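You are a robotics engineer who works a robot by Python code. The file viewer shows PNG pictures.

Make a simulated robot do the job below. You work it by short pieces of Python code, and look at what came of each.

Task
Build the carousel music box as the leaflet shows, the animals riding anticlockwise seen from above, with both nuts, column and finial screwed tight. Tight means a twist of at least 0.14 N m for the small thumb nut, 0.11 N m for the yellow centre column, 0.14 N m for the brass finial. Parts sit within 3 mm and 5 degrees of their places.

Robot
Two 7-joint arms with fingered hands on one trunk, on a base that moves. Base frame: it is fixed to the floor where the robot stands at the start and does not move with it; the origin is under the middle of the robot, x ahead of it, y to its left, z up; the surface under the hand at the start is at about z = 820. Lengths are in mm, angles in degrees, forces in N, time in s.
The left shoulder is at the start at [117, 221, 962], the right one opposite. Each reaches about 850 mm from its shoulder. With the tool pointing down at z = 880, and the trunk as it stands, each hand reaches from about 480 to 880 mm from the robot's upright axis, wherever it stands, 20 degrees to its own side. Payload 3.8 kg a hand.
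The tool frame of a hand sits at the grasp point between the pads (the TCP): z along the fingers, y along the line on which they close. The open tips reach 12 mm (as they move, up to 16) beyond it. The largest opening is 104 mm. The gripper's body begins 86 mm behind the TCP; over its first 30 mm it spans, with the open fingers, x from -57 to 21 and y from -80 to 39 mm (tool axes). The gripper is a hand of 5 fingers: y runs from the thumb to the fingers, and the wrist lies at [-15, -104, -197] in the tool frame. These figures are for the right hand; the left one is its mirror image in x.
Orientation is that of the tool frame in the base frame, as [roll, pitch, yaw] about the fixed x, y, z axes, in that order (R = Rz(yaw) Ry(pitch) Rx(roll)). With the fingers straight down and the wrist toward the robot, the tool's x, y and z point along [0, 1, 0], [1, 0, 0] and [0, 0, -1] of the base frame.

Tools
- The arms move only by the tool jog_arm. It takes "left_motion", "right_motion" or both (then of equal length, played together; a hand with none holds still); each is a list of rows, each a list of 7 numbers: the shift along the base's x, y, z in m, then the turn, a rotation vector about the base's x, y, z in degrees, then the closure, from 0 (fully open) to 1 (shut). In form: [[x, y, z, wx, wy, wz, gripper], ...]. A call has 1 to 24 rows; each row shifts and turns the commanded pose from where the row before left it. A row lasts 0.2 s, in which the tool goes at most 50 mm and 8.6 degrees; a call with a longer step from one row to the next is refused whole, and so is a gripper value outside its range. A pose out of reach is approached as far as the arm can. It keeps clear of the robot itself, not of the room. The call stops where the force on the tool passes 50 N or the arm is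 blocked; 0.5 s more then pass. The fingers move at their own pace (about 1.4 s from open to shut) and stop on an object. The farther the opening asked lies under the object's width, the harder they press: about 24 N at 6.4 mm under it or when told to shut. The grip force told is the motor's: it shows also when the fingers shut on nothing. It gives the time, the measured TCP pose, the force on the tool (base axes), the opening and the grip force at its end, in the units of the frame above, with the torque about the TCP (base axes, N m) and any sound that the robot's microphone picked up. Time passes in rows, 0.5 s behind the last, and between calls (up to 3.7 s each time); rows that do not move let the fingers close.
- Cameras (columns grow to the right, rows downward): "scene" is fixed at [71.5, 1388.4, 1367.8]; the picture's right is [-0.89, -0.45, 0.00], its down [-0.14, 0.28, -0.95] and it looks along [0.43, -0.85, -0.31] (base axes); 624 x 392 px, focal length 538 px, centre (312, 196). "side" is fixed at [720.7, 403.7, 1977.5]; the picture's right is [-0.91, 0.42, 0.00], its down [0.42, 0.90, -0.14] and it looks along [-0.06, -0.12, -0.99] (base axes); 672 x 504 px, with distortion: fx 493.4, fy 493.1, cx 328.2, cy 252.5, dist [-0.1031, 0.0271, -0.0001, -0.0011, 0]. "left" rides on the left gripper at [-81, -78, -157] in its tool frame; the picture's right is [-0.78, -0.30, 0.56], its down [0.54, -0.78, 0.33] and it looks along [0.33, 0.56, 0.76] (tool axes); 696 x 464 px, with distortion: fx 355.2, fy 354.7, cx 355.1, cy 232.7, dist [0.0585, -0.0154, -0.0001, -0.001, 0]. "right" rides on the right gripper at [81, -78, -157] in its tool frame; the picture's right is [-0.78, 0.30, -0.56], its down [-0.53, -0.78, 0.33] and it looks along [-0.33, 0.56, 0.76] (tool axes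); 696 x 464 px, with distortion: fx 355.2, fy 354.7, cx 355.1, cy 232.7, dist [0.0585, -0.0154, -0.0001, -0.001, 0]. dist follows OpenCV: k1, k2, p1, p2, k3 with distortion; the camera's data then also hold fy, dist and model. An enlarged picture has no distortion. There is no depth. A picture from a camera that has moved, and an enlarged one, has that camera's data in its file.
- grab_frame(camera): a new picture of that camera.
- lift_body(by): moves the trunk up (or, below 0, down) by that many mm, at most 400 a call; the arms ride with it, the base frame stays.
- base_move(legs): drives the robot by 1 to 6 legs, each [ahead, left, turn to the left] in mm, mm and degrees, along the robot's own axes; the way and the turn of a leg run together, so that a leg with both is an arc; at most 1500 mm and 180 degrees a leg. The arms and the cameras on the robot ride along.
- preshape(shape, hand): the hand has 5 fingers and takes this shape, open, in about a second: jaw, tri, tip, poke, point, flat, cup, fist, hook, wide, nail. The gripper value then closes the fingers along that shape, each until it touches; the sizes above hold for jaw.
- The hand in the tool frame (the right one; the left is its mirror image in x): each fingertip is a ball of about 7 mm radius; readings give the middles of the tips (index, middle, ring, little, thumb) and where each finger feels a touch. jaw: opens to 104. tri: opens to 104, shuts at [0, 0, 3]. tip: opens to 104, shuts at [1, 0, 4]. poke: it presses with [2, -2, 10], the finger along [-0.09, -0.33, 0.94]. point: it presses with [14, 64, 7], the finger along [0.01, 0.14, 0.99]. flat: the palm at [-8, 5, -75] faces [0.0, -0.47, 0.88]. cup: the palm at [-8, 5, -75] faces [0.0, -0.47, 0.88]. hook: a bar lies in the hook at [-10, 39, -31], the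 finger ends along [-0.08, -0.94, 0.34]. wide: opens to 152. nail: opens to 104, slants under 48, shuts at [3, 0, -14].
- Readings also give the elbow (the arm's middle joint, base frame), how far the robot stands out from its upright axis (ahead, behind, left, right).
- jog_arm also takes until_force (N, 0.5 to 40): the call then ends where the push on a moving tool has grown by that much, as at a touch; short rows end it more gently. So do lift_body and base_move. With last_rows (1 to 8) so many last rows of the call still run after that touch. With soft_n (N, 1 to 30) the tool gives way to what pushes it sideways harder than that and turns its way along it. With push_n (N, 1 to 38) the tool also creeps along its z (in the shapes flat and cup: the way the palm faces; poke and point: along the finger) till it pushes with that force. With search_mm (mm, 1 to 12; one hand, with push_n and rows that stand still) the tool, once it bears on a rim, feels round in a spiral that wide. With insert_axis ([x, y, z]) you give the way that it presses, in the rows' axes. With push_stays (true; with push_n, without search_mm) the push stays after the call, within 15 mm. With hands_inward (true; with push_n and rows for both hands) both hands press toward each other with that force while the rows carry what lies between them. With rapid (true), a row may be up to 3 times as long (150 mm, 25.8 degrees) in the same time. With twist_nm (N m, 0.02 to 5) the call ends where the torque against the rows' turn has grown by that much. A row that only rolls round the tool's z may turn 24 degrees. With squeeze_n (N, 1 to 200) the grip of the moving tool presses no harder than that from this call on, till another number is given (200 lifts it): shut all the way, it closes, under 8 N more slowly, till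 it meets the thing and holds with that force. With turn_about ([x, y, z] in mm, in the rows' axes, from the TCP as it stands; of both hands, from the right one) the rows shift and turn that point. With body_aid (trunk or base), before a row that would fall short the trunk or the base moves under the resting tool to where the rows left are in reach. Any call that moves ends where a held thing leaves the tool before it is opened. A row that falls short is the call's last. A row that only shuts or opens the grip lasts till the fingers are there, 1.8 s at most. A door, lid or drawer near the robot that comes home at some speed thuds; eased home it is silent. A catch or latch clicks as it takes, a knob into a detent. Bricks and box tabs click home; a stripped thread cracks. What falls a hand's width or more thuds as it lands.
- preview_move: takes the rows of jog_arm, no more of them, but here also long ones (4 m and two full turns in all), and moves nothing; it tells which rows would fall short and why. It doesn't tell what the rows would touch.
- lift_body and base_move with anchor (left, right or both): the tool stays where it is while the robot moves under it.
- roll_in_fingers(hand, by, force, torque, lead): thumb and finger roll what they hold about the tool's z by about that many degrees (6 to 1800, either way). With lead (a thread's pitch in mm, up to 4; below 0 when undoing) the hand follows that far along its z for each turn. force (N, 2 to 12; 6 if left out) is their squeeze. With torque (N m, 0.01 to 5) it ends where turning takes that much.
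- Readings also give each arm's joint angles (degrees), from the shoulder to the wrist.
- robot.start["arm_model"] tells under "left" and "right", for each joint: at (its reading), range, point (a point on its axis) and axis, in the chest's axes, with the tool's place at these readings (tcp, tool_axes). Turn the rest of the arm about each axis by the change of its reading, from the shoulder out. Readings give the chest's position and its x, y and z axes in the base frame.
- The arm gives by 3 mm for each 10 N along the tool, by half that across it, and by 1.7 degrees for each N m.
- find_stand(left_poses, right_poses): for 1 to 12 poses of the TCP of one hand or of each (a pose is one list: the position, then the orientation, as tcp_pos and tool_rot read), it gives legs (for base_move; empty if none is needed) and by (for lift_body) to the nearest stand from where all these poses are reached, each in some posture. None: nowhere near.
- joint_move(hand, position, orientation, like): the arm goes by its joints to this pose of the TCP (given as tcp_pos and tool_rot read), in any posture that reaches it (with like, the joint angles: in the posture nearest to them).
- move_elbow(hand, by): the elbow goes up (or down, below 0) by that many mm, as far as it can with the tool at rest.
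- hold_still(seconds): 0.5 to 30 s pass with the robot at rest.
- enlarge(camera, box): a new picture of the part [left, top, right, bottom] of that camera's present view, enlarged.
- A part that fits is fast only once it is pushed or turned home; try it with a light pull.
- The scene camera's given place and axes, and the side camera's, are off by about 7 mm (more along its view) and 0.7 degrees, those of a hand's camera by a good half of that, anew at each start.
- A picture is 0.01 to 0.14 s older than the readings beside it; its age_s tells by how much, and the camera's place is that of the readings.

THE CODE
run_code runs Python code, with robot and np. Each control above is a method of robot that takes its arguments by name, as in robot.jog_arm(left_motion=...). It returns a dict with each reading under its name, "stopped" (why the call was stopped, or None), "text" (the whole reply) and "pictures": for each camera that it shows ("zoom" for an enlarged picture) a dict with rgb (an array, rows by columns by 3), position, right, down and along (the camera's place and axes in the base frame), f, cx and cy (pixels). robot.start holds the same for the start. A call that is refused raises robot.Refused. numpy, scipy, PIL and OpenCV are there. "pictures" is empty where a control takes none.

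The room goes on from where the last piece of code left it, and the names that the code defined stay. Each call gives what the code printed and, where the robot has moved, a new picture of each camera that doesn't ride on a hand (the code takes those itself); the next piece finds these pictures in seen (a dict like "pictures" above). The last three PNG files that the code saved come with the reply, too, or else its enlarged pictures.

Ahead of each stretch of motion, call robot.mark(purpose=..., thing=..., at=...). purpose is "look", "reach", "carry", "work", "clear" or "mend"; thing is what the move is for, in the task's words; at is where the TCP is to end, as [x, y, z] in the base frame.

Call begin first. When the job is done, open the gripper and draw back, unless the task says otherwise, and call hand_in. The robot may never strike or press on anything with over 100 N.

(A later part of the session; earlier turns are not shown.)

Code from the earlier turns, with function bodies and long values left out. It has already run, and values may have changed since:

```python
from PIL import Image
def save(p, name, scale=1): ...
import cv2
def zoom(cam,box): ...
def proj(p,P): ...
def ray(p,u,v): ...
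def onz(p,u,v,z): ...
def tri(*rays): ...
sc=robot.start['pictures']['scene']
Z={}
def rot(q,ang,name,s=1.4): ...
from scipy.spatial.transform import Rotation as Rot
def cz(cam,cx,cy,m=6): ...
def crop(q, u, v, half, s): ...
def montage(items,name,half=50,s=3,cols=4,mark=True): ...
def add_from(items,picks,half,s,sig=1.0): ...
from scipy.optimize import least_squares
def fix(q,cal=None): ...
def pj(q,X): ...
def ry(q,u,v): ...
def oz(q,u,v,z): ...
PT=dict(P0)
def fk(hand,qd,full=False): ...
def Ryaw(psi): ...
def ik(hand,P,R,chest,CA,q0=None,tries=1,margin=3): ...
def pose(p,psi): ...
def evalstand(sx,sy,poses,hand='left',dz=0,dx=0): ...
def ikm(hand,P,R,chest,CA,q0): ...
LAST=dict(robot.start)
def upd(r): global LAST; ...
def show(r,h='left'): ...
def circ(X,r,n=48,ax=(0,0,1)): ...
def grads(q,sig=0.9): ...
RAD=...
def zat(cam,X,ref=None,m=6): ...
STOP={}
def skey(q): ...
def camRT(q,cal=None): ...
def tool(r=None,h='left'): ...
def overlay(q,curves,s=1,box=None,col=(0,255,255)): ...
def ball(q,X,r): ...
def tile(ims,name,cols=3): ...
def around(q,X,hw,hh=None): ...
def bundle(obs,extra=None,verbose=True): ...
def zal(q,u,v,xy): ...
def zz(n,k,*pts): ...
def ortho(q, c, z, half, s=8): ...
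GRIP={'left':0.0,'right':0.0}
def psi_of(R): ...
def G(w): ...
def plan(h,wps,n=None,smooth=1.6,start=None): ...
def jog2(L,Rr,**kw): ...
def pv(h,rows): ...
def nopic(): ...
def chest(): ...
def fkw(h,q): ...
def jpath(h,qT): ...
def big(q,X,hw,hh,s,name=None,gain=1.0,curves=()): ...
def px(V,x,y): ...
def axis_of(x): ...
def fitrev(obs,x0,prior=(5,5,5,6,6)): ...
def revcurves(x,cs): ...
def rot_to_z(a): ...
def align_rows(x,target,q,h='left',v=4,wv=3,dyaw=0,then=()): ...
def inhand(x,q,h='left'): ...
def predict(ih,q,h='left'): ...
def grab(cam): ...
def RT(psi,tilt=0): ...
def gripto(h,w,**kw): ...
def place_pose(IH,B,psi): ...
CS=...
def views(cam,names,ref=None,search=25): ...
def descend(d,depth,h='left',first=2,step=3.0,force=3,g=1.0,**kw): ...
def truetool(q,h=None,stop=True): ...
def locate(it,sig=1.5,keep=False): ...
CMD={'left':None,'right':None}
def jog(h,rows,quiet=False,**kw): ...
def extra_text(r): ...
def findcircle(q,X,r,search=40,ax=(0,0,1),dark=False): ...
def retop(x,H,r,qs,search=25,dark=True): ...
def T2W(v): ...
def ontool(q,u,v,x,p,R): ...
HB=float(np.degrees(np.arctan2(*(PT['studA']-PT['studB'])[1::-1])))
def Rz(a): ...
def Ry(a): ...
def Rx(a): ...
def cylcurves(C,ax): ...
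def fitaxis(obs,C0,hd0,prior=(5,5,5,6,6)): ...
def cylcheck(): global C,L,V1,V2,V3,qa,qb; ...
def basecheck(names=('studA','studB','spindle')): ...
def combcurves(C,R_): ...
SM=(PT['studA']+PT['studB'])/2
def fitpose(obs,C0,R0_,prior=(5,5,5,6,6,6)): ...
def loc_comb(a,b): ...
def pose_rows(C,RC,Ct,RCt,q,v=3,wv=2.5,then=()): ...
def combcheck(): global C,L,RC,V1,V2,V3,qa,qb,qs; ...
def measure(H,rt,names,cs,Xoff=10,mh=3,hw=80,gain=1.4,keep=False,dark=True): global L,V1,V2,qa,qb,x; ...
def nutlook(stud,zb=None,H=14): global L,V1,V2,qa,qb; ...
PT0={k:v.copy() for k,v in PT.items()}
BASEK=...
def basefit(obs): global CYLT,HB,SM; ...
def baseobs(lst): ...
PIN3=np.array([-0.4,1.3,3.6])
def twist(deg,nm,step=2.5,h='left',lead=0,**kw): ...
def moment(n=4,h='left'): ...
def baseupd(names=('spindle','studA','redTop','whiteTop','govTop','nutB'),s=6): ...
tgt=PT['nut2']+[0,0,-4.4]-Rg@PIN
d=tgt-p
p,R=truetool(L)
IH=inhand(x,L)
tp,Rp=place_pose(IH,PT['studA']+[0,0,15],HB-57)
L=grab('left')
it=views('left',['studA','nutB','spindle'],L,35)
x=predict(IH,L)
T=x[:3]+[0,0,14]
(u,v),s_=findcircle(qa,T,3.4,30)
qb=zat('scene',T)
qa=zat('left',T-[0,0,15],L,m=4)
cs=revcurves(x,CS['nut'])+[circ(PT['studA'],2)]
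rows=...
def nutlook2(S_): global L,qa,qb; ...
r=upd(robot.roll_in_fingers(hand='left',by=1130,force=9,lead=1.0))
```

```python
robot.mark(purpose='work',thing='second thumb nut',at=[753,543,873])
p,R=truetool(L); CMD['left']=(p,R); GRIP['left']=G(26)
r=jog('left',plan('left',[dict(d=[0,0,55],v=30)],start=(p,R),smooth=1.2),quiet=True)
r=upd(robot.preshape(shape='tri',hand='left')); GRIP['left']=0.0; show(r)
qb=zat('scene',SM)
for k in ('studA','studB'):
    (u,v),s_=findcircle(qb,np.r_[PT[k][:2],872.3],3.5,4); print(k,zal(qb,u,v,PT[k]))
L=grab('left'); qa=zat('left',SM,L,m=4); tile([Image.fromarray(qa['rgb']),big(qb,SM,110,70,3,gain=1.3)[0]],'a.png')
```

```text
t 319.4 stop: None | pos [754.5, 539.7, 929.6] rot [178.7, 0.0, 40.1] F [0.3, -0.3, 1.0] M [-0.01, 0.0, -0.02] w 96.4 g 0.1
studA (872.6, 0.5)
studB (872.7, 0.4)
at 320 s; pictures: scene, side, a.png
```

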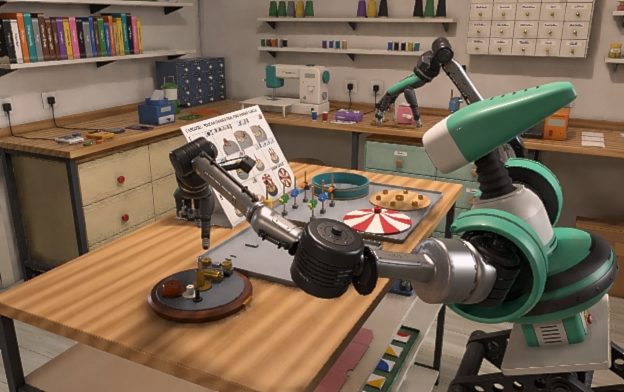

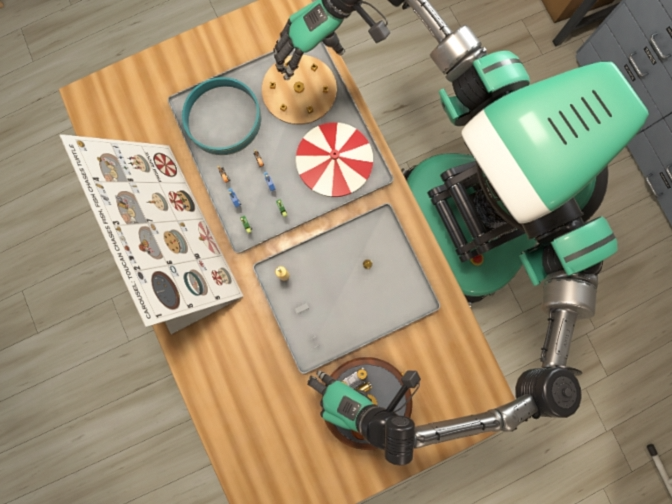

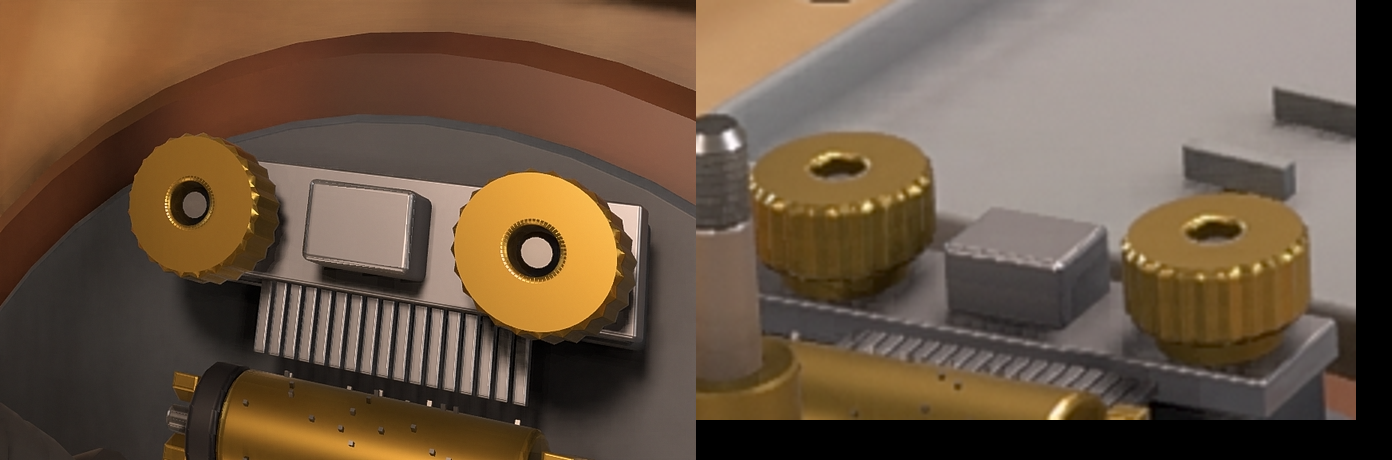

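```python
PT['nutA']=np.r_[PT['studA'][:2],872.5]; RAD['nutA']=3.5; BASEK.append('nutA'); NA=PT['nutA']; PT['nutB'][2]=872.5
it=views('left',['nutA','nutB'],L); locate(it); p,R=truetool(L); print(p-CMD['left'][0])
Rg=RT(HB-55,2.0); tgt=NA+[0,0,-3.2]-Rg@PIN3
r=jog('left',plan('left',[dict(p=tgt+[0,0,48],R=Rg,g=G(30),t=4.5),dict(p=tgt+[0,0,14],v=20,g=G(27)),dict(p=tgt+[0,0,2.5],v=7)],start=(p,R),smooth=1.2))
L=grab('left'); it=views('left',['nutA','nutB'],L); locate(it); p,R=truetool(L); print('true-tgt',p-tgt,'nut in tool',R.T@(NA-p)); q1=zat('left',NA,L,m=3); save(q1,'a.png')
```

```text
stop [ 0.13  0.53 -0.3 ] res {'nutA': 0.8, 'nutB': 0.8}
[ 0.48 -2.61  1.47]
t 324.9 stop: None | pos [751.0, 545.5, 874.1] rot [178.2, -0.3, 42.3] F [-0.5, -0.8, 0.0] M [0.0, 0.02, -0.02] w 28.2 g 0.0
  > left_touch: [-, -, -, -, [6.2, -21.4, 11.2]]
  read-cmd [-1.34 -0.85  0.22]
stop [-0.58  0.1   0.13] res {'nutA': 0.7, 'nutB': 0.6}
true-tgt [-0.71  2.6   0.98] nut in tool [-1.64  3.79  1.43]
at 325 s; pictures: scene, side, a.png
```

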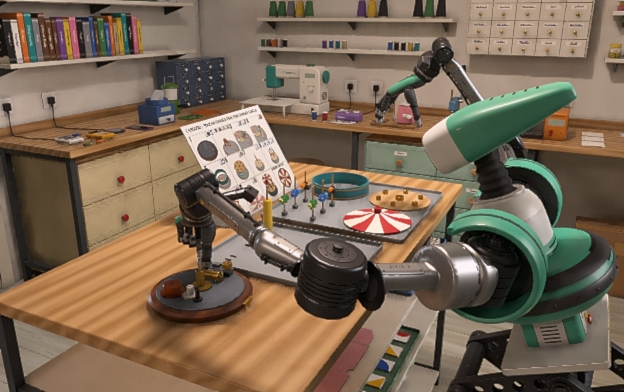

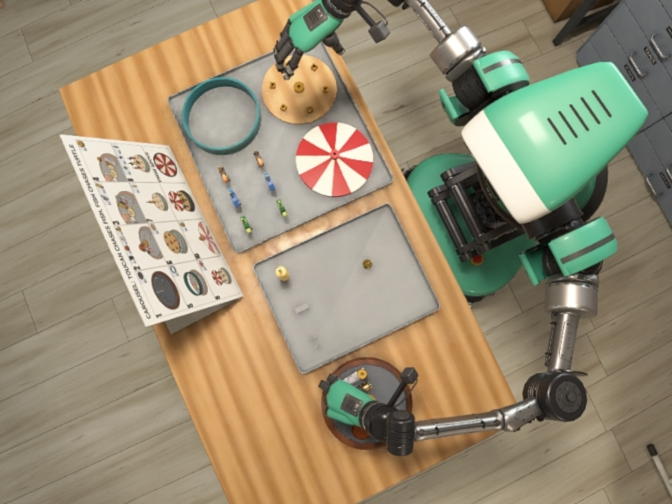

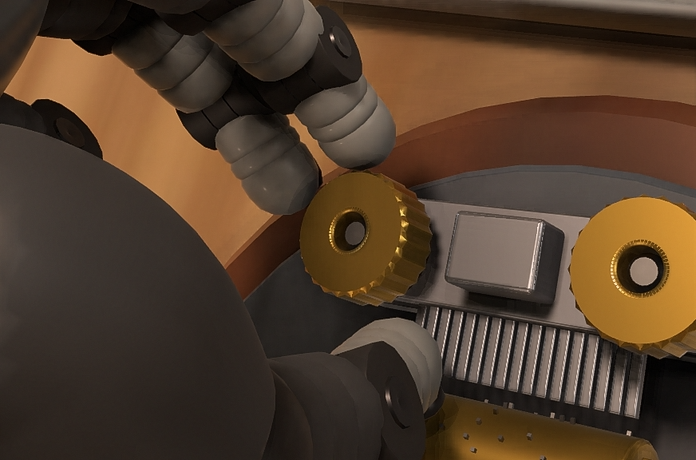

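```python
a0=LAST['left_tool_rot'][2]
rows=[[0.0006,-0.0024,-0.0003,0,0,0,G(25)],[0,0,-0.0007,0,0,0,G(24)],[0,0,0,0,0,0,1.0]]+[[0,0,0,0,0,0,1.0]]*4+[[0,0,0,0,0,-8.4,1.0]]*5
t_=robot.preview_move(left_motion=rows)['text']; print(t_.split('\n')[0])
if t_.startswith('every'):
    r=jog('left',rows,twist_nm=0.19,squeeze_n=20); print('turned',a0-r['left_tool_rot'][2],r['left_fingertips'])
qb=zat('scene',NA); L=grab('left'); q2=zat('left',NA,L,m=3); tile([big(qb,NA,45,40,4,gain=1.4)[0],big(q2,NA,180,160,1,gain=1.4)[0]],'a.png')
```

```text
every row is in reach
t 328.4 stop: stopped in row 12 (left hand): the torque grew by the amount asked; the commanded pose is now the measured one | pos [753.2, 544.7, 872.0] rot [177.6, -0.8, 7.2] F [1.1, 1.2, 0.2] M [-0.02, 0.0, 0.17] w 16.4 g 19.9
  > left_touch: [[-7.0, 11.5, 4.2], [5.6, 9.6, 5.0], -, -, [-3.8, -7.8, 1.6]]
  read-cmd [0. 0. 0.]
turned 35.099999999999994 [[-9.9, 15.5, 4.0], [8.6, 12.7, 3.5], [24.7, -4.0, -65.8], [37.1, -5.8, -69.9], [-4.8, -13.9, 2.6]]
at 328 s; pictures: scene, side, a.png
```

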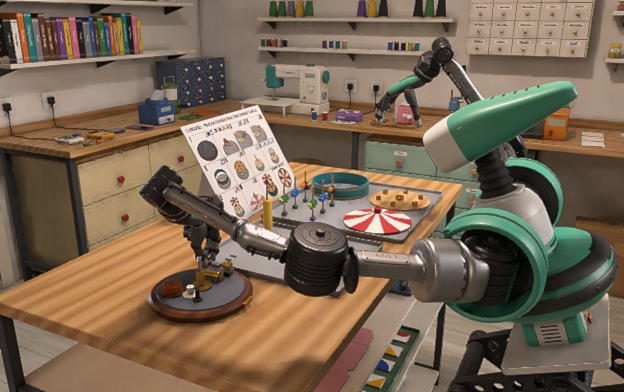

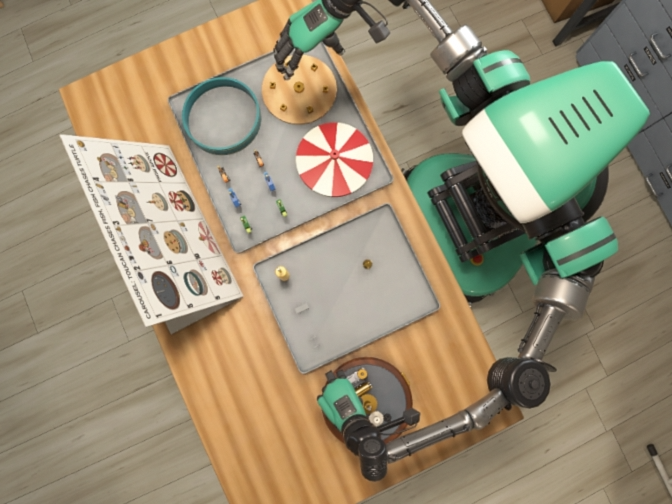

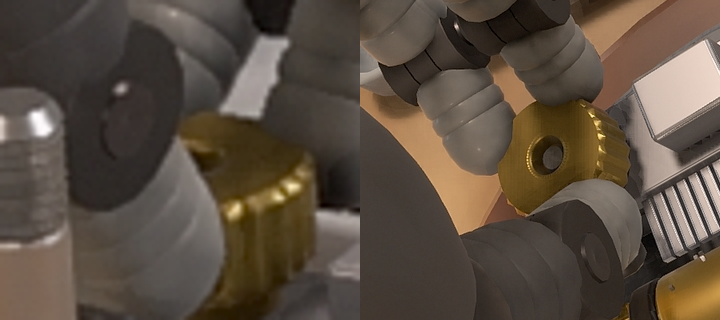

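```python
def fitcircle(obs,x0,freez=True):
    """obs: (q,u,v); x0=(cx,cy,z,r)"""
    rays=[ry(*o) for o in obs]
    def f(x):
        z=x[2] if freez else x0[2]; r=[]
        for c,d in rays:
            X=c+d*(z-c[2])/d[2]; e=X[:2]-x[:2]; n=np.r_[e/np.linalg.norm(e),0]; t=np.cross(n,[0,0,1]); m=np.cross(t,d); m/=np.linalg.norm(m)
            r.append((np.linalg.norm(e)-x[3])*abs(m@n))
        return np.r_[r,(x[2]-x0[2])*1e-3]
    s=least_squares(f,np.array(x0,float),loss='soft_l1',f_scale=0.2); return s.x,float(np.sqrt((s.fun**2).mean()))
def edgepts(q,C,r,a0=0,a1=360,n=60,w=6,sign=0):
    gx,gy=grads(q); out=[]; H,W=q['rgb'].shape[:2]
    for a in np.radians(np.linspace(a0,a1,n,endpoint=False)):
        e=np.array([np.cos(a),np.sin(a),0]); t=np.array([-e[1],e[0],0]); P,Pt,Pe=pj(q,[C+r*e,C+r*e+t,C+(r+1)*e]); T=(Pt-P)/np.linalg.norm(Pt-P); N=np.array([T[1],-T[0]])
        if N@(Pe-P)<0: N=-N
        s=np.arange(-w,w+.01,.25); X=(P[None]+s[:,None]*N-.5).astype(np.float32)
        if X.min()<2 or X[:,0].max()>W-3 or X[:,1].max()>H-3: continue
        g=cv2.remap(gx,X[None,:,0],X[None,:,1],cv2.INTER_LINEAR)[0]*N[0]+cv2.remap(gy,X[None,:,0],X[None,:,1],cv2.INTER_LINEAR)[0]*N[1]
        m=np.linalg.norm(g,axis=1) if sign==0 else sign*g.sum(1); i=m.argmax()
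        if 0<i<len(s)-1: out.append((q,*(P+s[i]*N)))
    return out
zb=Z['big_sd']; z3=Z['t3_sc']; z4=Z['t4_sc']
ob=[(zb,u/1.7,v/1.7) for u,v in [(84,385),(471,375),(278,194),(275,561)]]+[(z3,u/2,v/2) for u,v in [(582,178),(900,79),(760,274),(940,280)]]
RING,e=fitcircle(ob,(797,-150,865,92)); print('ring top outer',RING,e)
qs=zat('side',RING[:3],m=5); qb=zat('scene',RING[:3],m=6)
ob=edgepts(qs,RING[:3],RING[3],w=4)+edgepts(qb,RING[:3],RING[3],w=4); RING,e=fitcircle(ob,RING); print(RING,e)
ri,e=fitcircle(edgepts(qs,RING[:3],RING[3]-5,w=4),np.r_[RING[:3],RING[3]-5],False); print('inner',ri,e)
cs=[circ(RING[:3],RING[3],120),circ(RING[:3],ri[3],120),circ(np.r_[RING[:2],824.2],RING[3],120)]
tile([overlay(qs,cs),overlay(qb,cs)],'a.png')
zs=Z['base_sd']; zc=Z['base_sc']; C0=PT0['spindle'].copy()
for nm,z,r_ in (('plate top',844,87),('wood top',841,101)):
    c,e=fitcircle(edgepts(zs,np.r_[C0[:2],z],r_,w=6)+edgepts(zc,np.r_[C0[:2],z],r_,w=4),(C0[0],C0[1],z,r_)); print(nm,c,e,C0)
    if nm=='plate top': PL=c
cs=[circ(PL[:3],PL[3],120),circ(PL[:3]-[0,0,3],PL[3]+1,120)]; overlay(zc,cs,2,(0,250,624,392)).save('b.png')
```

```text
ring top outer [ 754.8  -161.59  863.33   93.64] 0.9088669018680031
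[ 754.74 -161.19  863.6    93.86] 0.5099271644153558
inner [ 754.8  -161.18  863.6    88.67] 0.19057114578435413
plate top [715.68 609.74 843.57  87.55] 0.4759845859497381 [715.78 610.02 911.19]
wood top [714.66 611.37 842.14 100.65] 1.6723732279487258 [715.78 610.02 911.19]
at 328 s; pictures: a.png, b.png
```

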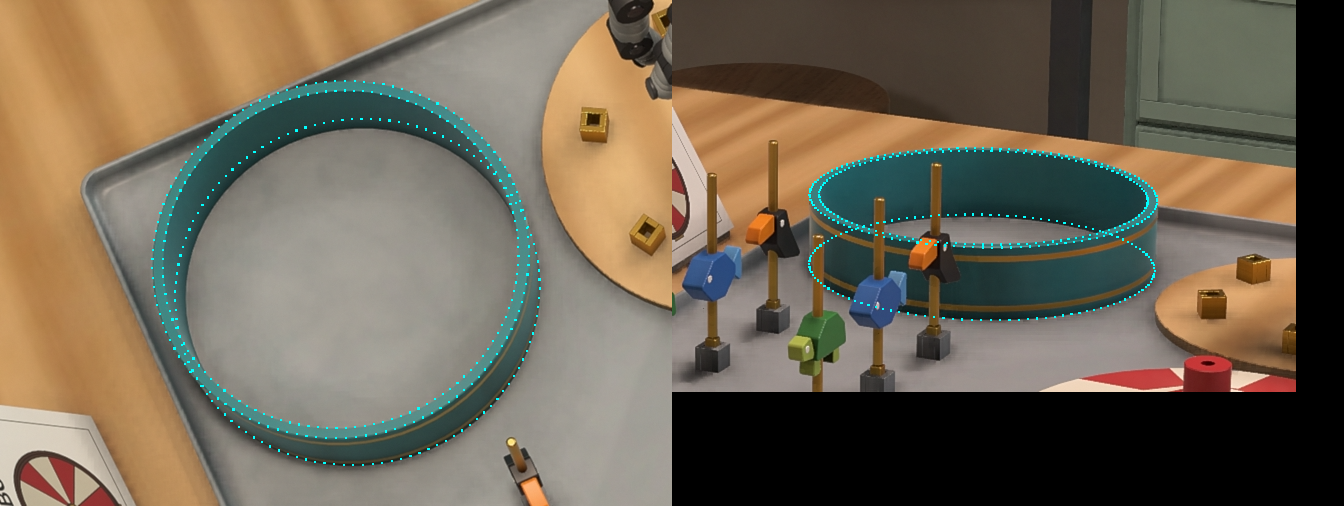

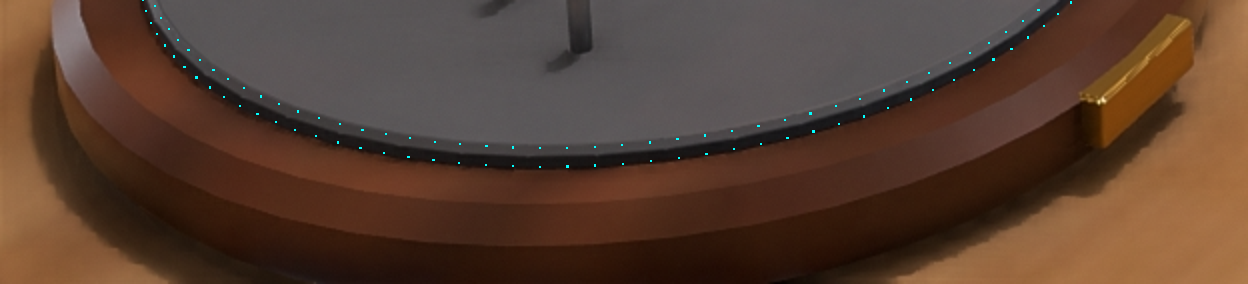

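```python
def plan2(wl,wr,sl=None,sr=None,smooth=1.6):
    a=plan('left',wl,start=sl,smooth=smooth); b=plan('right',wr,start=sr,smooth=smooth); n=max(len(a),len(b))
    return plan('left',wl,n=n,start=sl,smooth=smooth),plan('right',wr,n=n,start=sr,smooth=smooth)
def jog2(Lr,Rr,quiet=False,**kw):
    for i in range(0,len(Lr),24):
        r=upd(robot.jog_arm(left_motion=Lr[i:i+24],right_motion=Rr[i:i+24],**kw))
        for h,rr in (('left',Lr[i:i+24]),('right',Rr[i:i+24])):
            GRIP[h]=rr[-1][6]
            if r['stopped'] or CMD[h] is None or 'push_n' in kw: CMD[h]=tool(h=h)
            else:
                P_,R_=CMD[h]
                for w in rr: P_=P_+1000*np.array(w[:3]); R_=Rot.from_rotvec(np.radians(w[3:6])).as_matrix()@R_
                CMD[h]=(P_,R_)
        if r['stopped']: break
    if not quiet: show(r,'left'); show(r,'right'); extra_text(r)
    return r
yc=LAST['chest position'][1]; print(LAST['chest position'],LAST['robot x, y, heading'])
GRIP['left']=G(24); CMD['right']=tool(h='right')
wl=[dict(d=[0,0,10],v=7,g=G(26)),dict(d=[0,0,30],v=25),dict(p=[700,470,960]),dict(p=[690,yc+91,985],R=RT(-90,3),g=G(32))]
wr=[dict(p=[690,yc-91,985],R=RT(90,3))]
Lr,Rr=plan2(wl,wr); print(len(Lr)); print(robot.preview_move(left_motion=Lr,right_motion=Rr)['text']); nopic()
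```

```text
[154.2, 279.6, 972.3] [75.4, 278.3, -0.1]
13
right hand would fall short: row 6, 7, 8, 9, 10, 11, 12, 13 (row 6: joint 7 at its end (1 is at the shoulder); short by 15.0 mm and 4.0 degrees; another posture of the arm reaches the last pose; with body_aid the robot looks for a place from which the rows are in reach)
left fingertips at the last pose, as now bent (base frame): [[680.0, 354.0, 984.0], [698.0, 358.0, 985.0], [714.0, 378.0, 1053.0], [726.0, 380.0, 1057.0], [684.0, 384.0, 984.0]]
right fingertips at the last pose, as now bent (base frame): [[684.0, 247.0, 984.0], [701.0, 248.0, 984.0], [718.0, 247.0, 988.0], [733.0, 244.0, 1006.0], [690.0, 130.0, 979.0]]
at 328 s; pictures: scene, side, n.png
```

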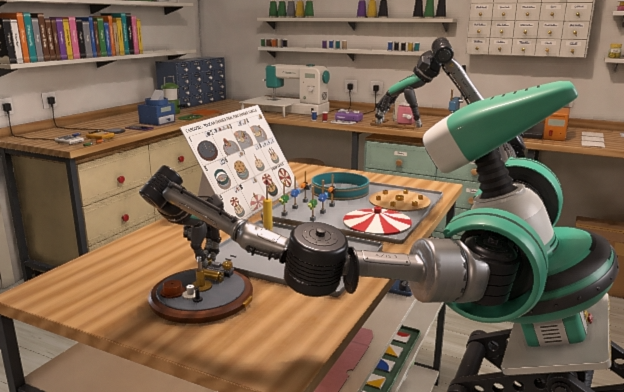

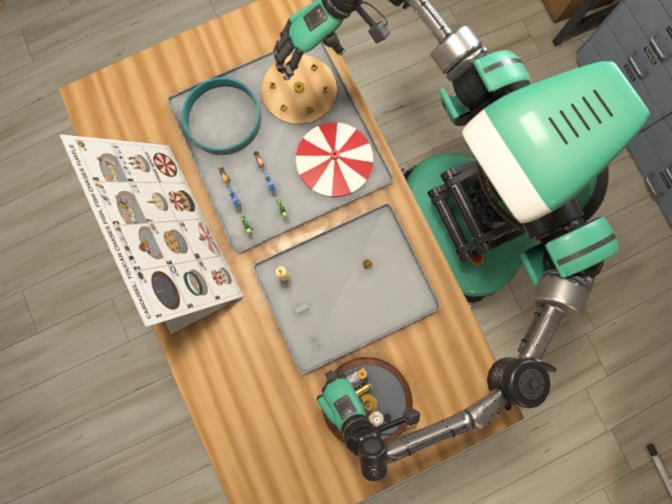

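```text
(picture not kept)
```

```python
robot.mark(purpose='clear',thing='second thumb nut',at=[690,370,985])
r=jog('left',[[0,0,0,0,0,0,G(24)]]+plan('left',wl)); print(r['left_joint angles'])
c,A=chest(); qs_=np.array(r['left_joint angles'])
for P_,psi in (([690,yc-91,985],90),([640,yc-200,1030],70)):
    e,qT,mg=ikm('right',P_,RT(psi,3),c,A,qs_); print(e,qT,mg); jpath('right',qT)
qs,qb=baseupd(('spindle','nutA','redTop','whiteTop','govTop','nutB')); tile([Image.fromarray(qs['rgb']),Image.fromarray(qb['rgb'])],'a.png')
```

```text
t 331.5 stop: None | pos [690.6, 370.4, 987.1] rot [176.9, 0.0, 0.1] F [-0.7, -1.0, 0.6] M [-0.01, -0.02, 0.0] w 30.6 g 0.0
  read-cmd [ 0.6 -0.2  2.1]
[130.0, 31.7, -79.5, 63.0, 127.2, -89.0, -49.2]
0.00038100681729985716 [131.72  31.26 -83.06  62.73 129.75 -87.75 -50.33] 27.24565614344975
[ 540.  -71. 1085.] tilt 0 psi 0 el [ 270. -215. 1029.]
[ 557.   75. 1136.] tilt 35 psi 13 el [ 294. -204. 1039.]
[ 549.  160. 1250.] tilt 77 psi 19 el [ 318. -191. 1047.]
[ 587.  152. 1373.] tilt 122 psi 27 el [ 341. -175. 1053.]
[ 694.   90. 1418.] tilt 162 psi 41 el [ 363. -157. 1056.]
[ 816.   45. 1342.] tilt 135 psi 59 el [ 384. -138. 1057.]
[ 870.   62. 1185.] tilt 89 psi 73 el [ 404. -116. 1056.]
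[ 816.  129. 1041.] tilt 43 psi 82 el [ 422.  -94. 1053.]
[690. 189. 985.] tilt 3 psi 90 el [ 438.  -69. 1048.]
0.00033449086293109177 [136.88  53.11 -79.33  81.47 124.44 -87.97 -31.  ] 27.03487615126396
[ 540.  -71. 1085.] tilt 0 psi 0 el [ 270. -215. 1029.]
[ 548.   65. 1136.] tilt 36 psi 11 el [ 282. -210. 1033.]
[ 529.  141. 1251.] tilt 78 psi 16 el [ 295. -204. 1037.]
[ 546.  122. 1376.] tilt 123 psi 26 el [ 307. -198. 1040.]
[ 629.   42. 1432.] tilt 165 psi 43 el [ 319. -191. 1043.]
[ 737.  -24. 1375.] tilt 137 psi 60 el [ 332. -184. 1044.]
[ 796.  -26. 1235.] tilt 90 psi 68 el [ 344. -176. 1045.]
[ 757.   27. 1096.] tilt 44 psi 67 el [ 356. -168. 1045.]
[ 640.   80. 1030.] tilt 3 psi 70 el [ 367. -159. 1045.]
base moved [-0.22  0.01 -0.18] res {('spindle', 'side'): 0.3, ('nutA', 'side'): 0.3, ('redTop', 'side'): 1.4, ('whiteTop', 'side'): 1.5, ('govTop', 'side'): 0.0, ('nutB', 'side'): 7.9, ('spindle', 'scene'): 0.7, ('nutA', 'scene'): 0.6, ('redTop', 'scene'): 1.3, ('whiteTop', 'scene'): 0.7, ('govTop', 'scene'): 0.4, ('nutB', 'scene'): 0.8}
at 331 s; pictures: scene, side, a.png
```

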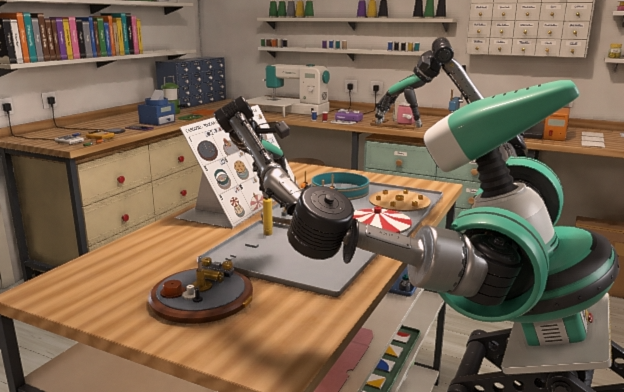

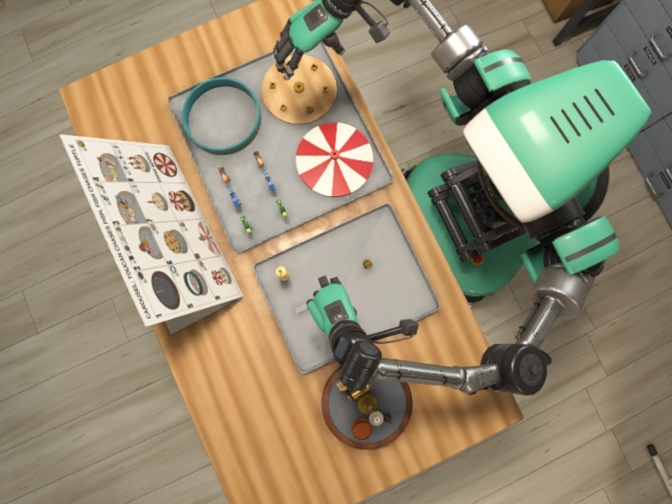

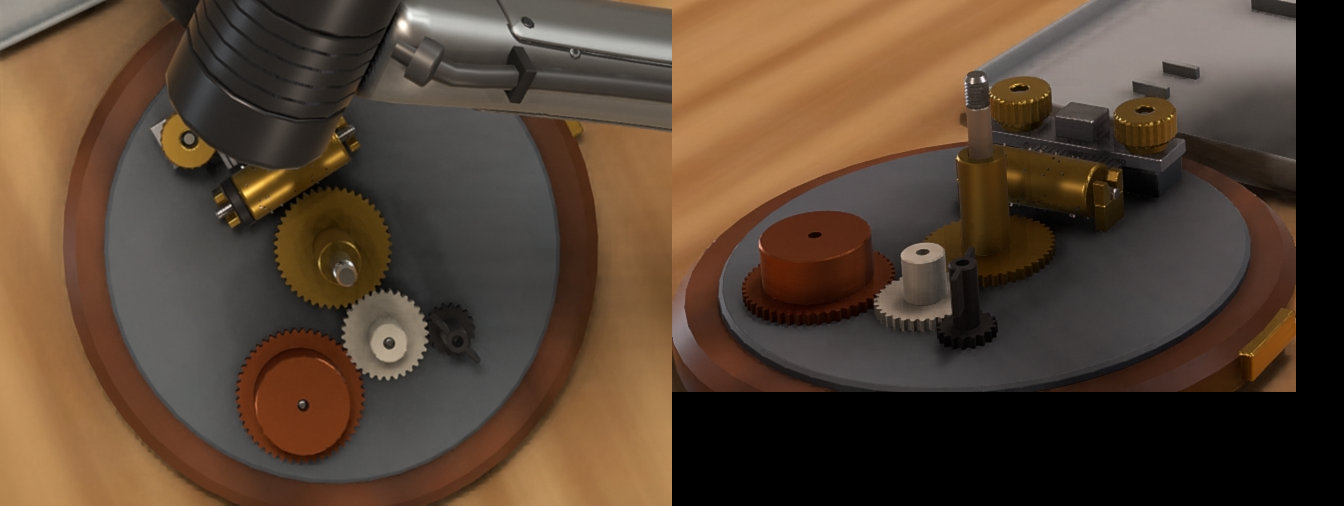

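```python
robot.mark(purpose='reach',thing='teal ring',at=[755,-252,858])
r=upd(robot.preshape(shape='tip',hand='right')); GRIP['right']=0
try:
    r=upd(robot.joint_move(hand='right',position=[640,80,1030],orientation=[177,0,160],like=[float(v) for v in qT])); show(r,'right'); extra_text(r); print(r['right_joint angles'])
except robot.Refused as e: print('refused',e)
CMD['right']=tool(h='right')
```

```text
t 338.2 stop: None | pos [640.0, 80.2, 1030.7] rot [176.8, 0.0, 160.1] F [0.6, 0.6, 0.7] M [-0.01, 0.02, 0.0] w 99.0 g 0.0
[136.3, 52.7, -76.8, 81.2, 123.6, -89.1, -30.2]
at 338 s; pictures: scene, side
```

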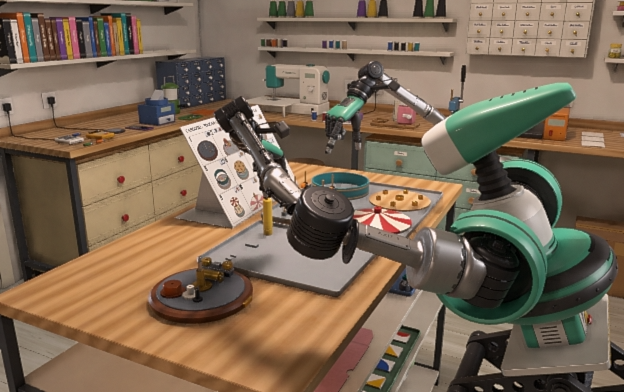

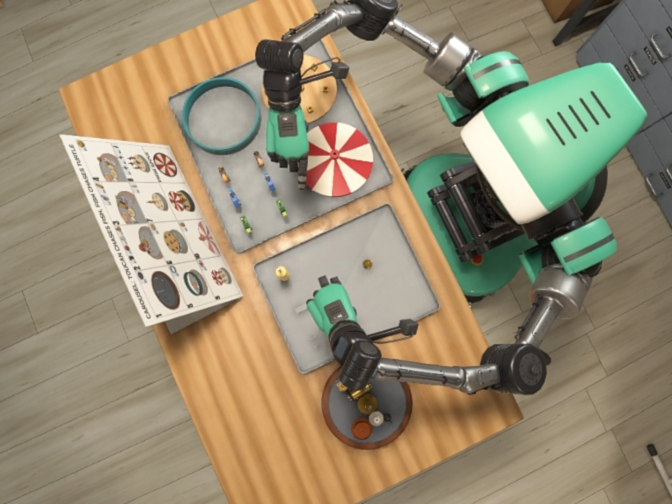

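```python
print(oz(sc,480,270,0))
robot.mark(purpose='reach',thing='teal ring',at=[755,-70,858])
r=upd(robot.base_move(legs=[[0,-438,0]])); show(r,'left'); show(r,'right'); print(r['robot x, y, heading'],r['chest position'])
CMD['left']=tool(h='left'); CMD['right']=tool(h='right')
RC_=RING[:3].copy(); RM=91.3; HD=HB  # hold axis follows the robot's y
RL=RT(-90,3); RR=RT(90,3); PINR=np.array([0.5,0,3.4])
tL=RC_+[0,RM,-9]-RL@np.array([-0.4,0,3.6]); tR=RC_+[0,-RM,-9]-RR@PINR
Lr,Rr=plan2([dict(p=tL+[-5,0,70],R=RL,g=G(30),v=30),dict(p=tL+[0,0,22],v=22)],[dict(p=tR+[-5,0,70],R=RR,g=G(30),v=35),dict(p=tR+[0,0,22],v=22)])
t_=robot.preview_move(left_motion=Lr,right_motion=Rr)['text']; print(t_.split('\n')[0])
if t_.startswith('every'):
    r=jog2(Lr,Rr); print(r['left_joint angles'],r['right_joint angles'])
    L=grab('left'); Rq=grab('right'); cs=[circ(RC_,RING[3],240),circ(RC_,88.7,240)]; tile([overlay(L,cs),overlay(Rq,cs)],'a.png')
```

```text
[  481.89 -1545.44     0.  ]
t 341.1 stop: None | pos [688.7, -68.2, 986.9] rot [177.0, 0.1, 0.0] F [0.1, 0.6, -0.5] M [-0.03, 0.01, -0.03] w 30.6 g 0.0
t 341.1 stop: None | pos [637.2, -358.2, 1030.9] rot [176.9, 0.1, 160.0] F [-0.2, -0.1, 0.4] M [-0.03, 0.03, 0.0] w 99.0 g 0.0
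[70.1, -160.3, -0.4] [154.2, -158.3, 968.0]
every row is in reach
t 343.6 stop: None | pos [756.3, -70.9, 879.2] rot [177.0, 0.1, 0.0] F [-0.3, 0.2, 0.1] M [0.03, 0.03, -0.02] w 29.3 g 0.1
t 343.6 stop: None | pos [755.2, -254.9, 878.3] rot [177.0, -0.2, 179.9] F [0.5, -0.1, -0.6] M [-0.01, 0.01, 0.04] w 28.7 g 0.1
[120.0, 22.9, -82.7, 46.2, 124.3, -84.9, -63.9] [118.6, 22.0, -79.4, 45.1, 121.5, -86.3, -64.0]
at 344 s; pictures: scene, side, a.png
```

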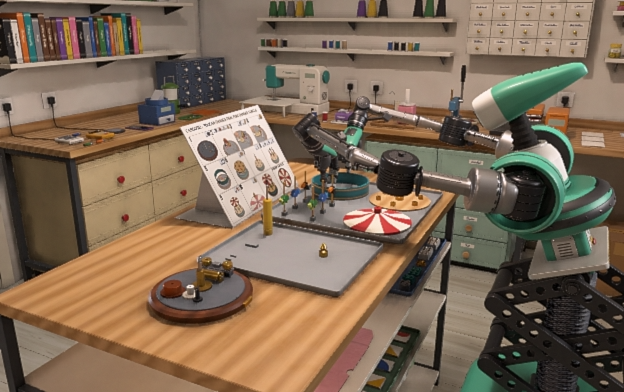

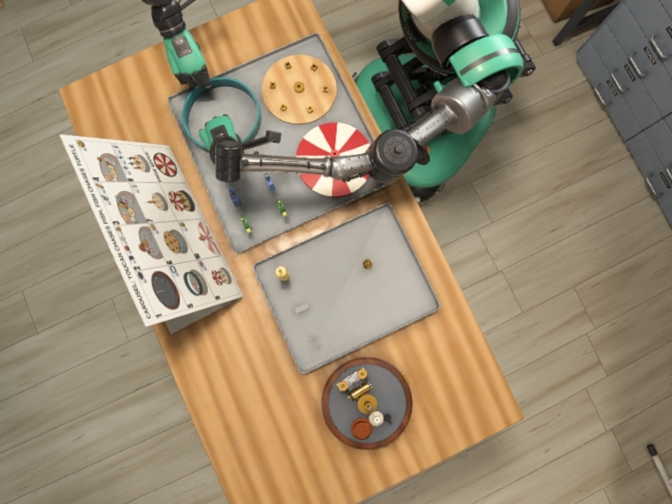

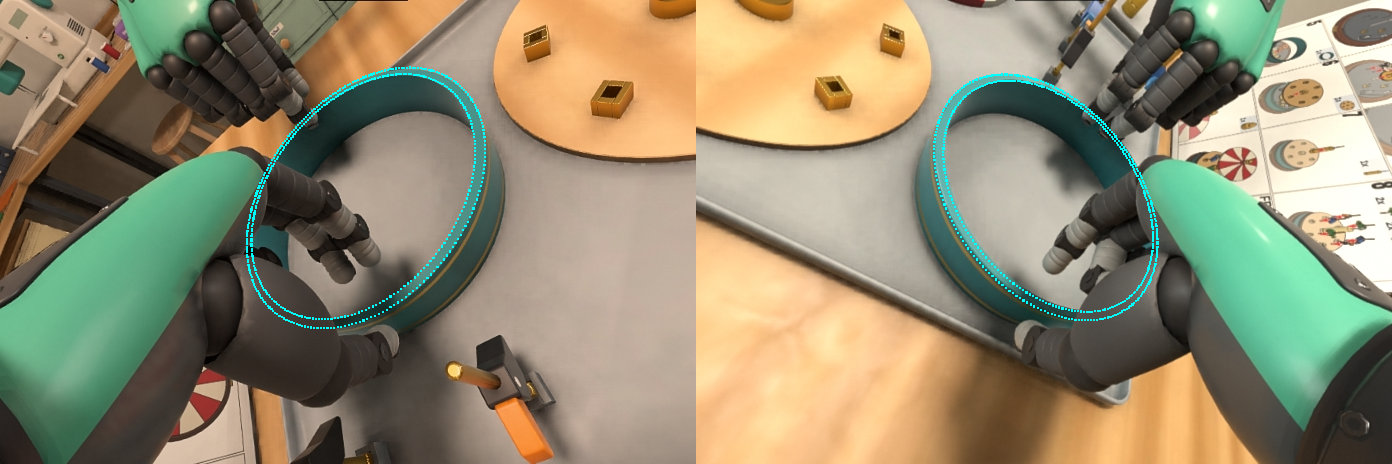

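```python
def loc_ring(q,C,rs,arcs,m=2.0):
    k=skey(q); STOP.pop(k,None); pts=[]
    for a0,a1 in arcs:
        am=np.radians((a0+a1)/2); qz=zat(q['cam'],C+90*np.array([np.cos(am),np.sin(am),0]),q,m=m)
        for r_ in rs: pts+=[(e,r_) for e in edgepts(qz,C,r_,a0,a1,n=14,w=9)]
    def f(s):
        STOP[k]=np.r_[s,0,0,0]; return np.r_[[(np.linalg.norm(oz(*e,C[2])[:2]-C[:2])-r_)/0.25 for e,r_ in pts],s/[1,1,.7]]
    s=least_squares(f,np.zeros(3),loss='cauchy',diff_step=None); f(s.x); print(q['cam'],'stop',s.x,'n',len(pts),'med',np.median(np.abs(s.fun[:-3])).round(2))
loc_ring(L,RC_,(RING[3],),[(100,150),(150,200),(200,245)]); loc_ring(Rq,RC_,(RING[3],),[(210,260),(160,210),(115,160)])
pL,_=truetool(L); pR,_=truetool(Rq); print(pL-tL,pR-tR)
PC=PT['platform']; qs=zat('side',PC,m=6); qb=zat('scene',PC,m=6); ZP={'sd':qs,'sc':qb}
ZP['L']=zat('left',[600,-125,840],L,m=3.5); ZP['R']=zat('right',[575,-160,840],Rq,m=2.5)
save(qs,'a.png',1.6); save(qb,'b.png',1.8); tile([Image.fromarray(ZP['L']['rgb']),Image.fromarray(ZP['R']['rgb'])],'c.png')
```

```text
left stop [-0.46 -0.38  0.2 ] n 41 med 0.33
right stop [ 0.28 -1.1  -0.1 ] n 40 med 0.19
[ 2.49 -2.09 21.1 ] [ 1.56 -1.87 20.76]
at 344 s; pictures: a.png, b.png, c.png
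```

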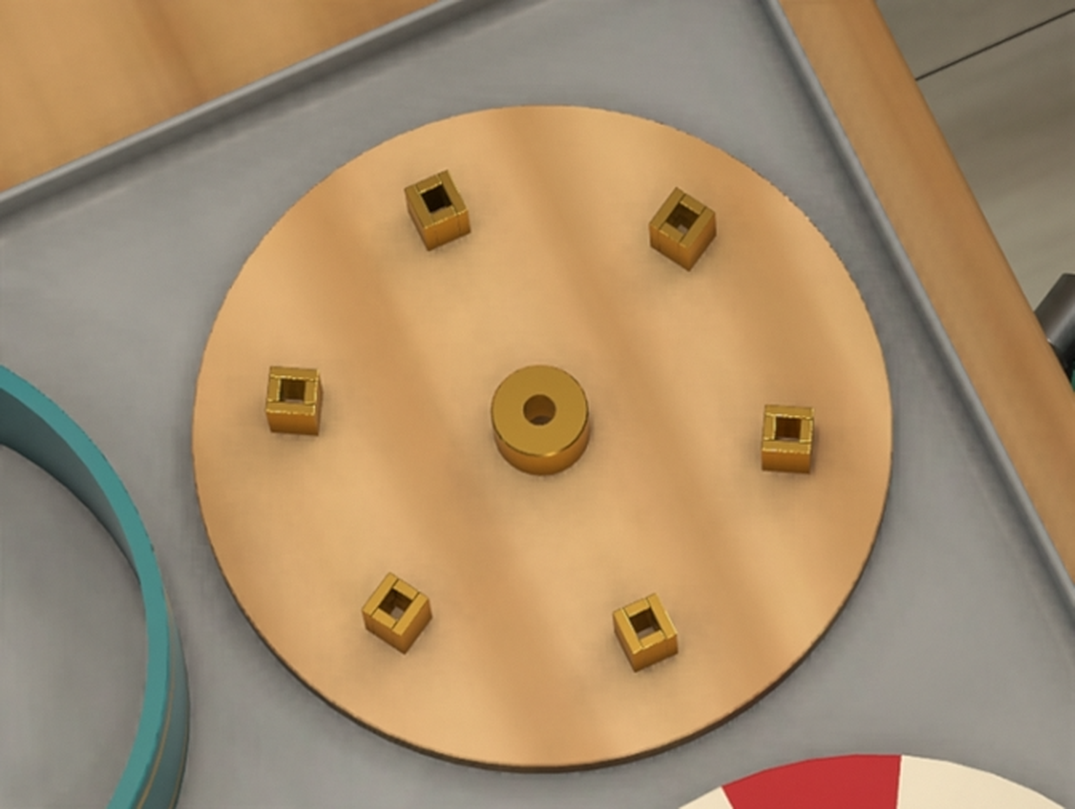

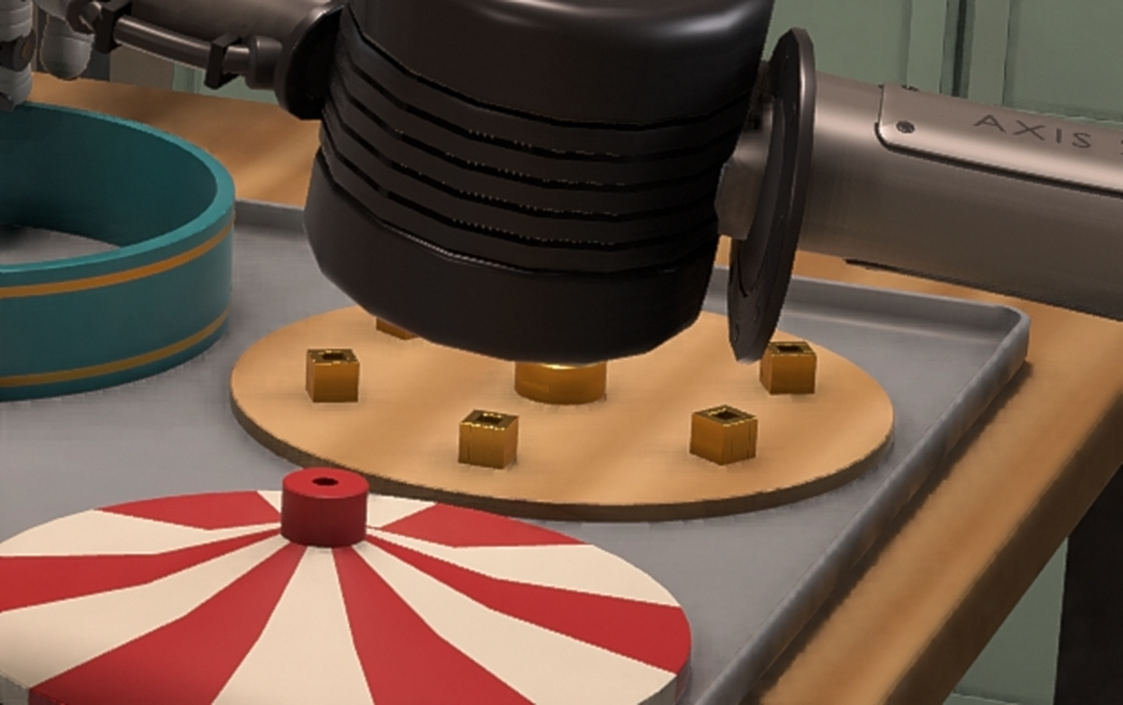

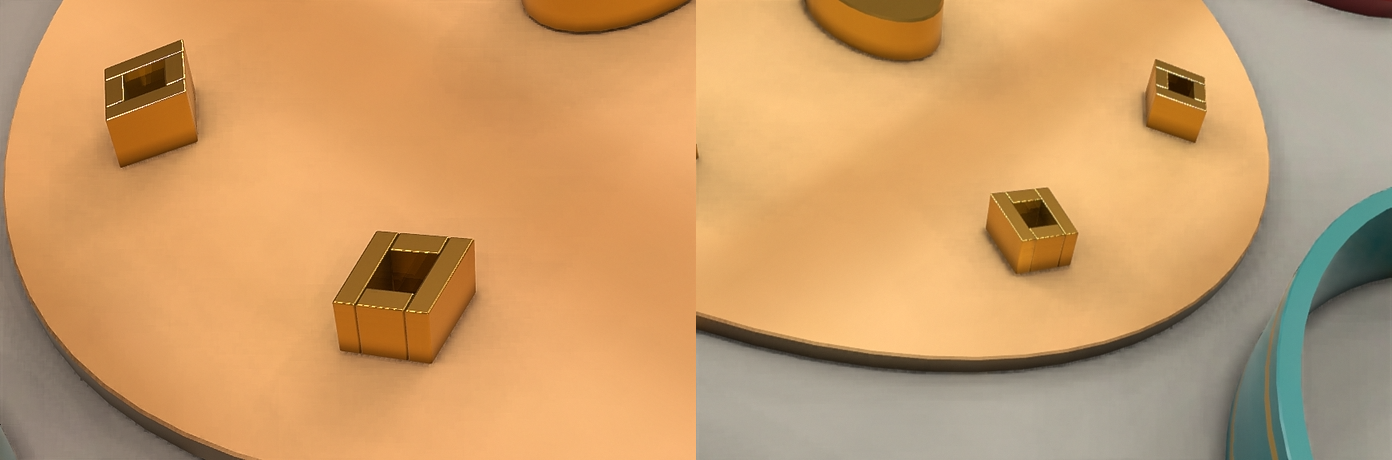

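```python
Lr,Rr=plan2([dict(p=tL+[0,0,10],v=11,g=G(22)),dict(p=tL,v=9,g=G(18))],[dict(p=tR+[0,0,10],v=11,g=G(22)),dict(p=tR,v=9,g=G(18))],sl=truetool(L),sr=truetool(Rq),smooth=1)
CMD['left']=truetool(L); CMD['right']=truetool(Rq)
r=jog2(Lr+[[0,0,0,0,0,0,1.0]]*3,Rr+[[0,0,0,0,0,0,1.0]]*3,squeeze_n=10); print(r['left_fingertips'],r['right_fingertips'])
L=grab('left'); Rq=grab('right'); tile([Image.fromarray(zat('left',tL,L,m=2.5)['rgb']),Image.fromarray(zat('right',tR,Rq,m=2.5)['rgb'])],'a.png')
```

```text
t 346.4 stop: None | pos [753.8, -69.7, 858.2] rot [177.0, 0.1, 0.0] F [0.0, 1.6, -0.9] M [0.0, -0.01, -0.03] w 0.6 g 9.5
t 346.4 stop: None | pos [753.9, -252.4, 858.2] rot [176.9, -0.2, 179.8] F [0.5, -1.6, 0.1] M [-0.02, 0.03, -0.04] w 10.2 g 9.9
  > left_mean force: [0.28, 0.53, 0.2]
  > left_touch: [[-8.8, 1.7, 4.4], [10.5, 1.1, 3.1], -, -, [0.2, -3.1, 3.6]]
  > right_touch: [[3.5, 3.7, 2.2], -, -, -, [0.3, -2.2, 2.4]]
[[-9.5, 6.8, 4.4], [8.9, 7.3, 3.9], [25.3, -6.5, -61.1], [35.9, -7.1, -66.5], [-0.1, -9.0, 2.7]] [[1.7, 8.7, 1.8], [-8.6, -1.9, -58.2], [-24.7, -5.2, -64.8], [-37.0, -6.6, -69.6], [1.4, -6.9, 1.5]]
at 346 s; pictures: scene, side, a.png
```

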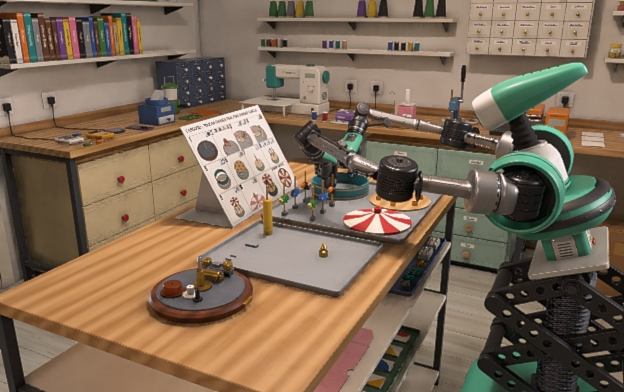

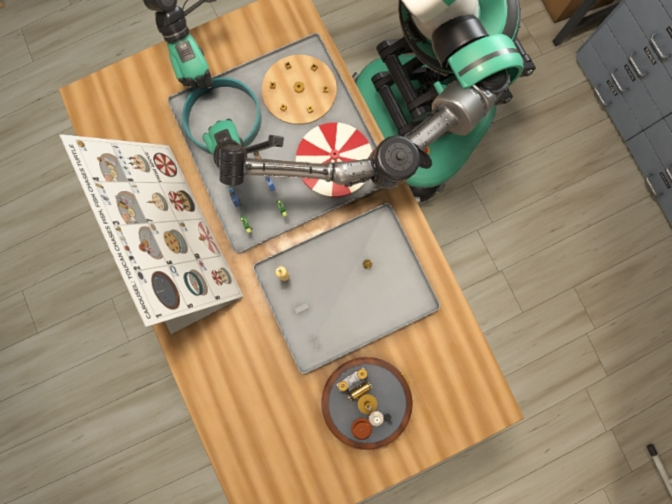

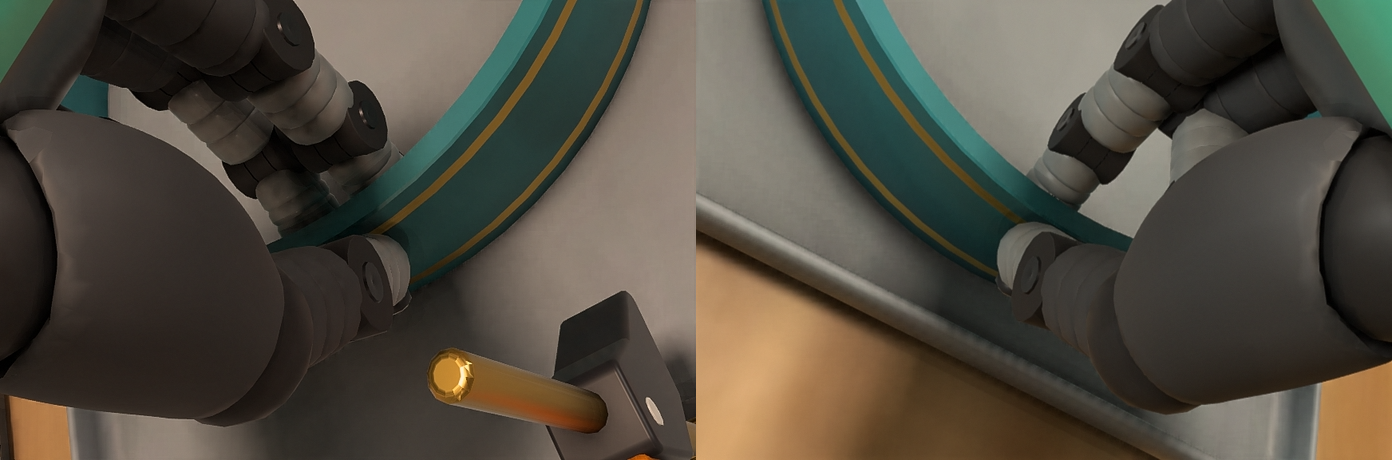

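```python
robot.mark(purpose='carry',thing='teal ring',at=[709,695,875])
w=[dict(d=[0,0,30],v=15),dict(d=[-30,0,70],v=30),dict(d=[-80,0,28],v=35)]
Lr,Rr=plan2(w,w); r=jog2(Lr,Rr)
def ringfit(C,verbose=True,arcs_sd=((130,235),(305,410)),arcs_sc=((100,200),(200,260),(290,400)),w=7,cams=('side','scene')):
    pts=[]; qq={}
    for cam,arcs in (('side',arcs_sd),('scene',arcs_sc)):
        if cam not in cams: continue
        q=zat(cam,C-[0,0,10],m=5); qq[cam]=q
        for a0,a1 in arcs: pts+=[(e,RING[3]) for e in edgepts(q,C,RING[3],a0,a1,n=25,w=w)]
    return pts,qq
print(r['left_fingertips'],r['right_fingertips'])
C=(tool(h='left')[0]+tool(h='right')[0])/2+[0,0,5.5]; qb=zat('scene',C,m=5); qs=zat('side',C,m=4); cs=[circ(C,RING[3],100),circ(C-[0,0,40],RING[3],100)]; tile([overlay(qs,cs),overlay(qb,cs)],'a.png')
```

```text
t 348.7 stop: None | pos [640.6, -69.3, 986.1] rot [177.0, 0.0, -0.1] F [1.5, 0.8, 0.0] M [-0.02, 0.01, -0.03] w 0.3 g 9.7
t 348.7 stop: None | pos [640.9, -251.7, 987.0] rot [176.9, -0.2, 179.8] F [0.4, -0.4, 0.0] M [0.03, 0.02, 0.0] w 6.3 g 10.1
  > left_touch: [[-10.2, 3.1, 4.5], [10.4, 3.3, 4.2], -, -, [-0.5, -2.7, 2.8]]
  > right_touch: [[1.8, 2.8, 2.6], -, -, -, [-0.1, -2.1, 2.9]]
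[[-9.5, 6.8, 4.4], [8.5, 7.9, 4.0], [25.1, -4.2, -66.1], [37.4, -5.3, -69.5], [0.2, -8.1, 2.1]] [[0.5, 8.2, 2.9], [-8.5, -2.0, -59.3], [-24.7, -5.2, -64.8], [-37.0, -6.6, -69.6], [1.4, -6.9, 1.5]]
at 349 s; pictures: scene, side, a.png
```

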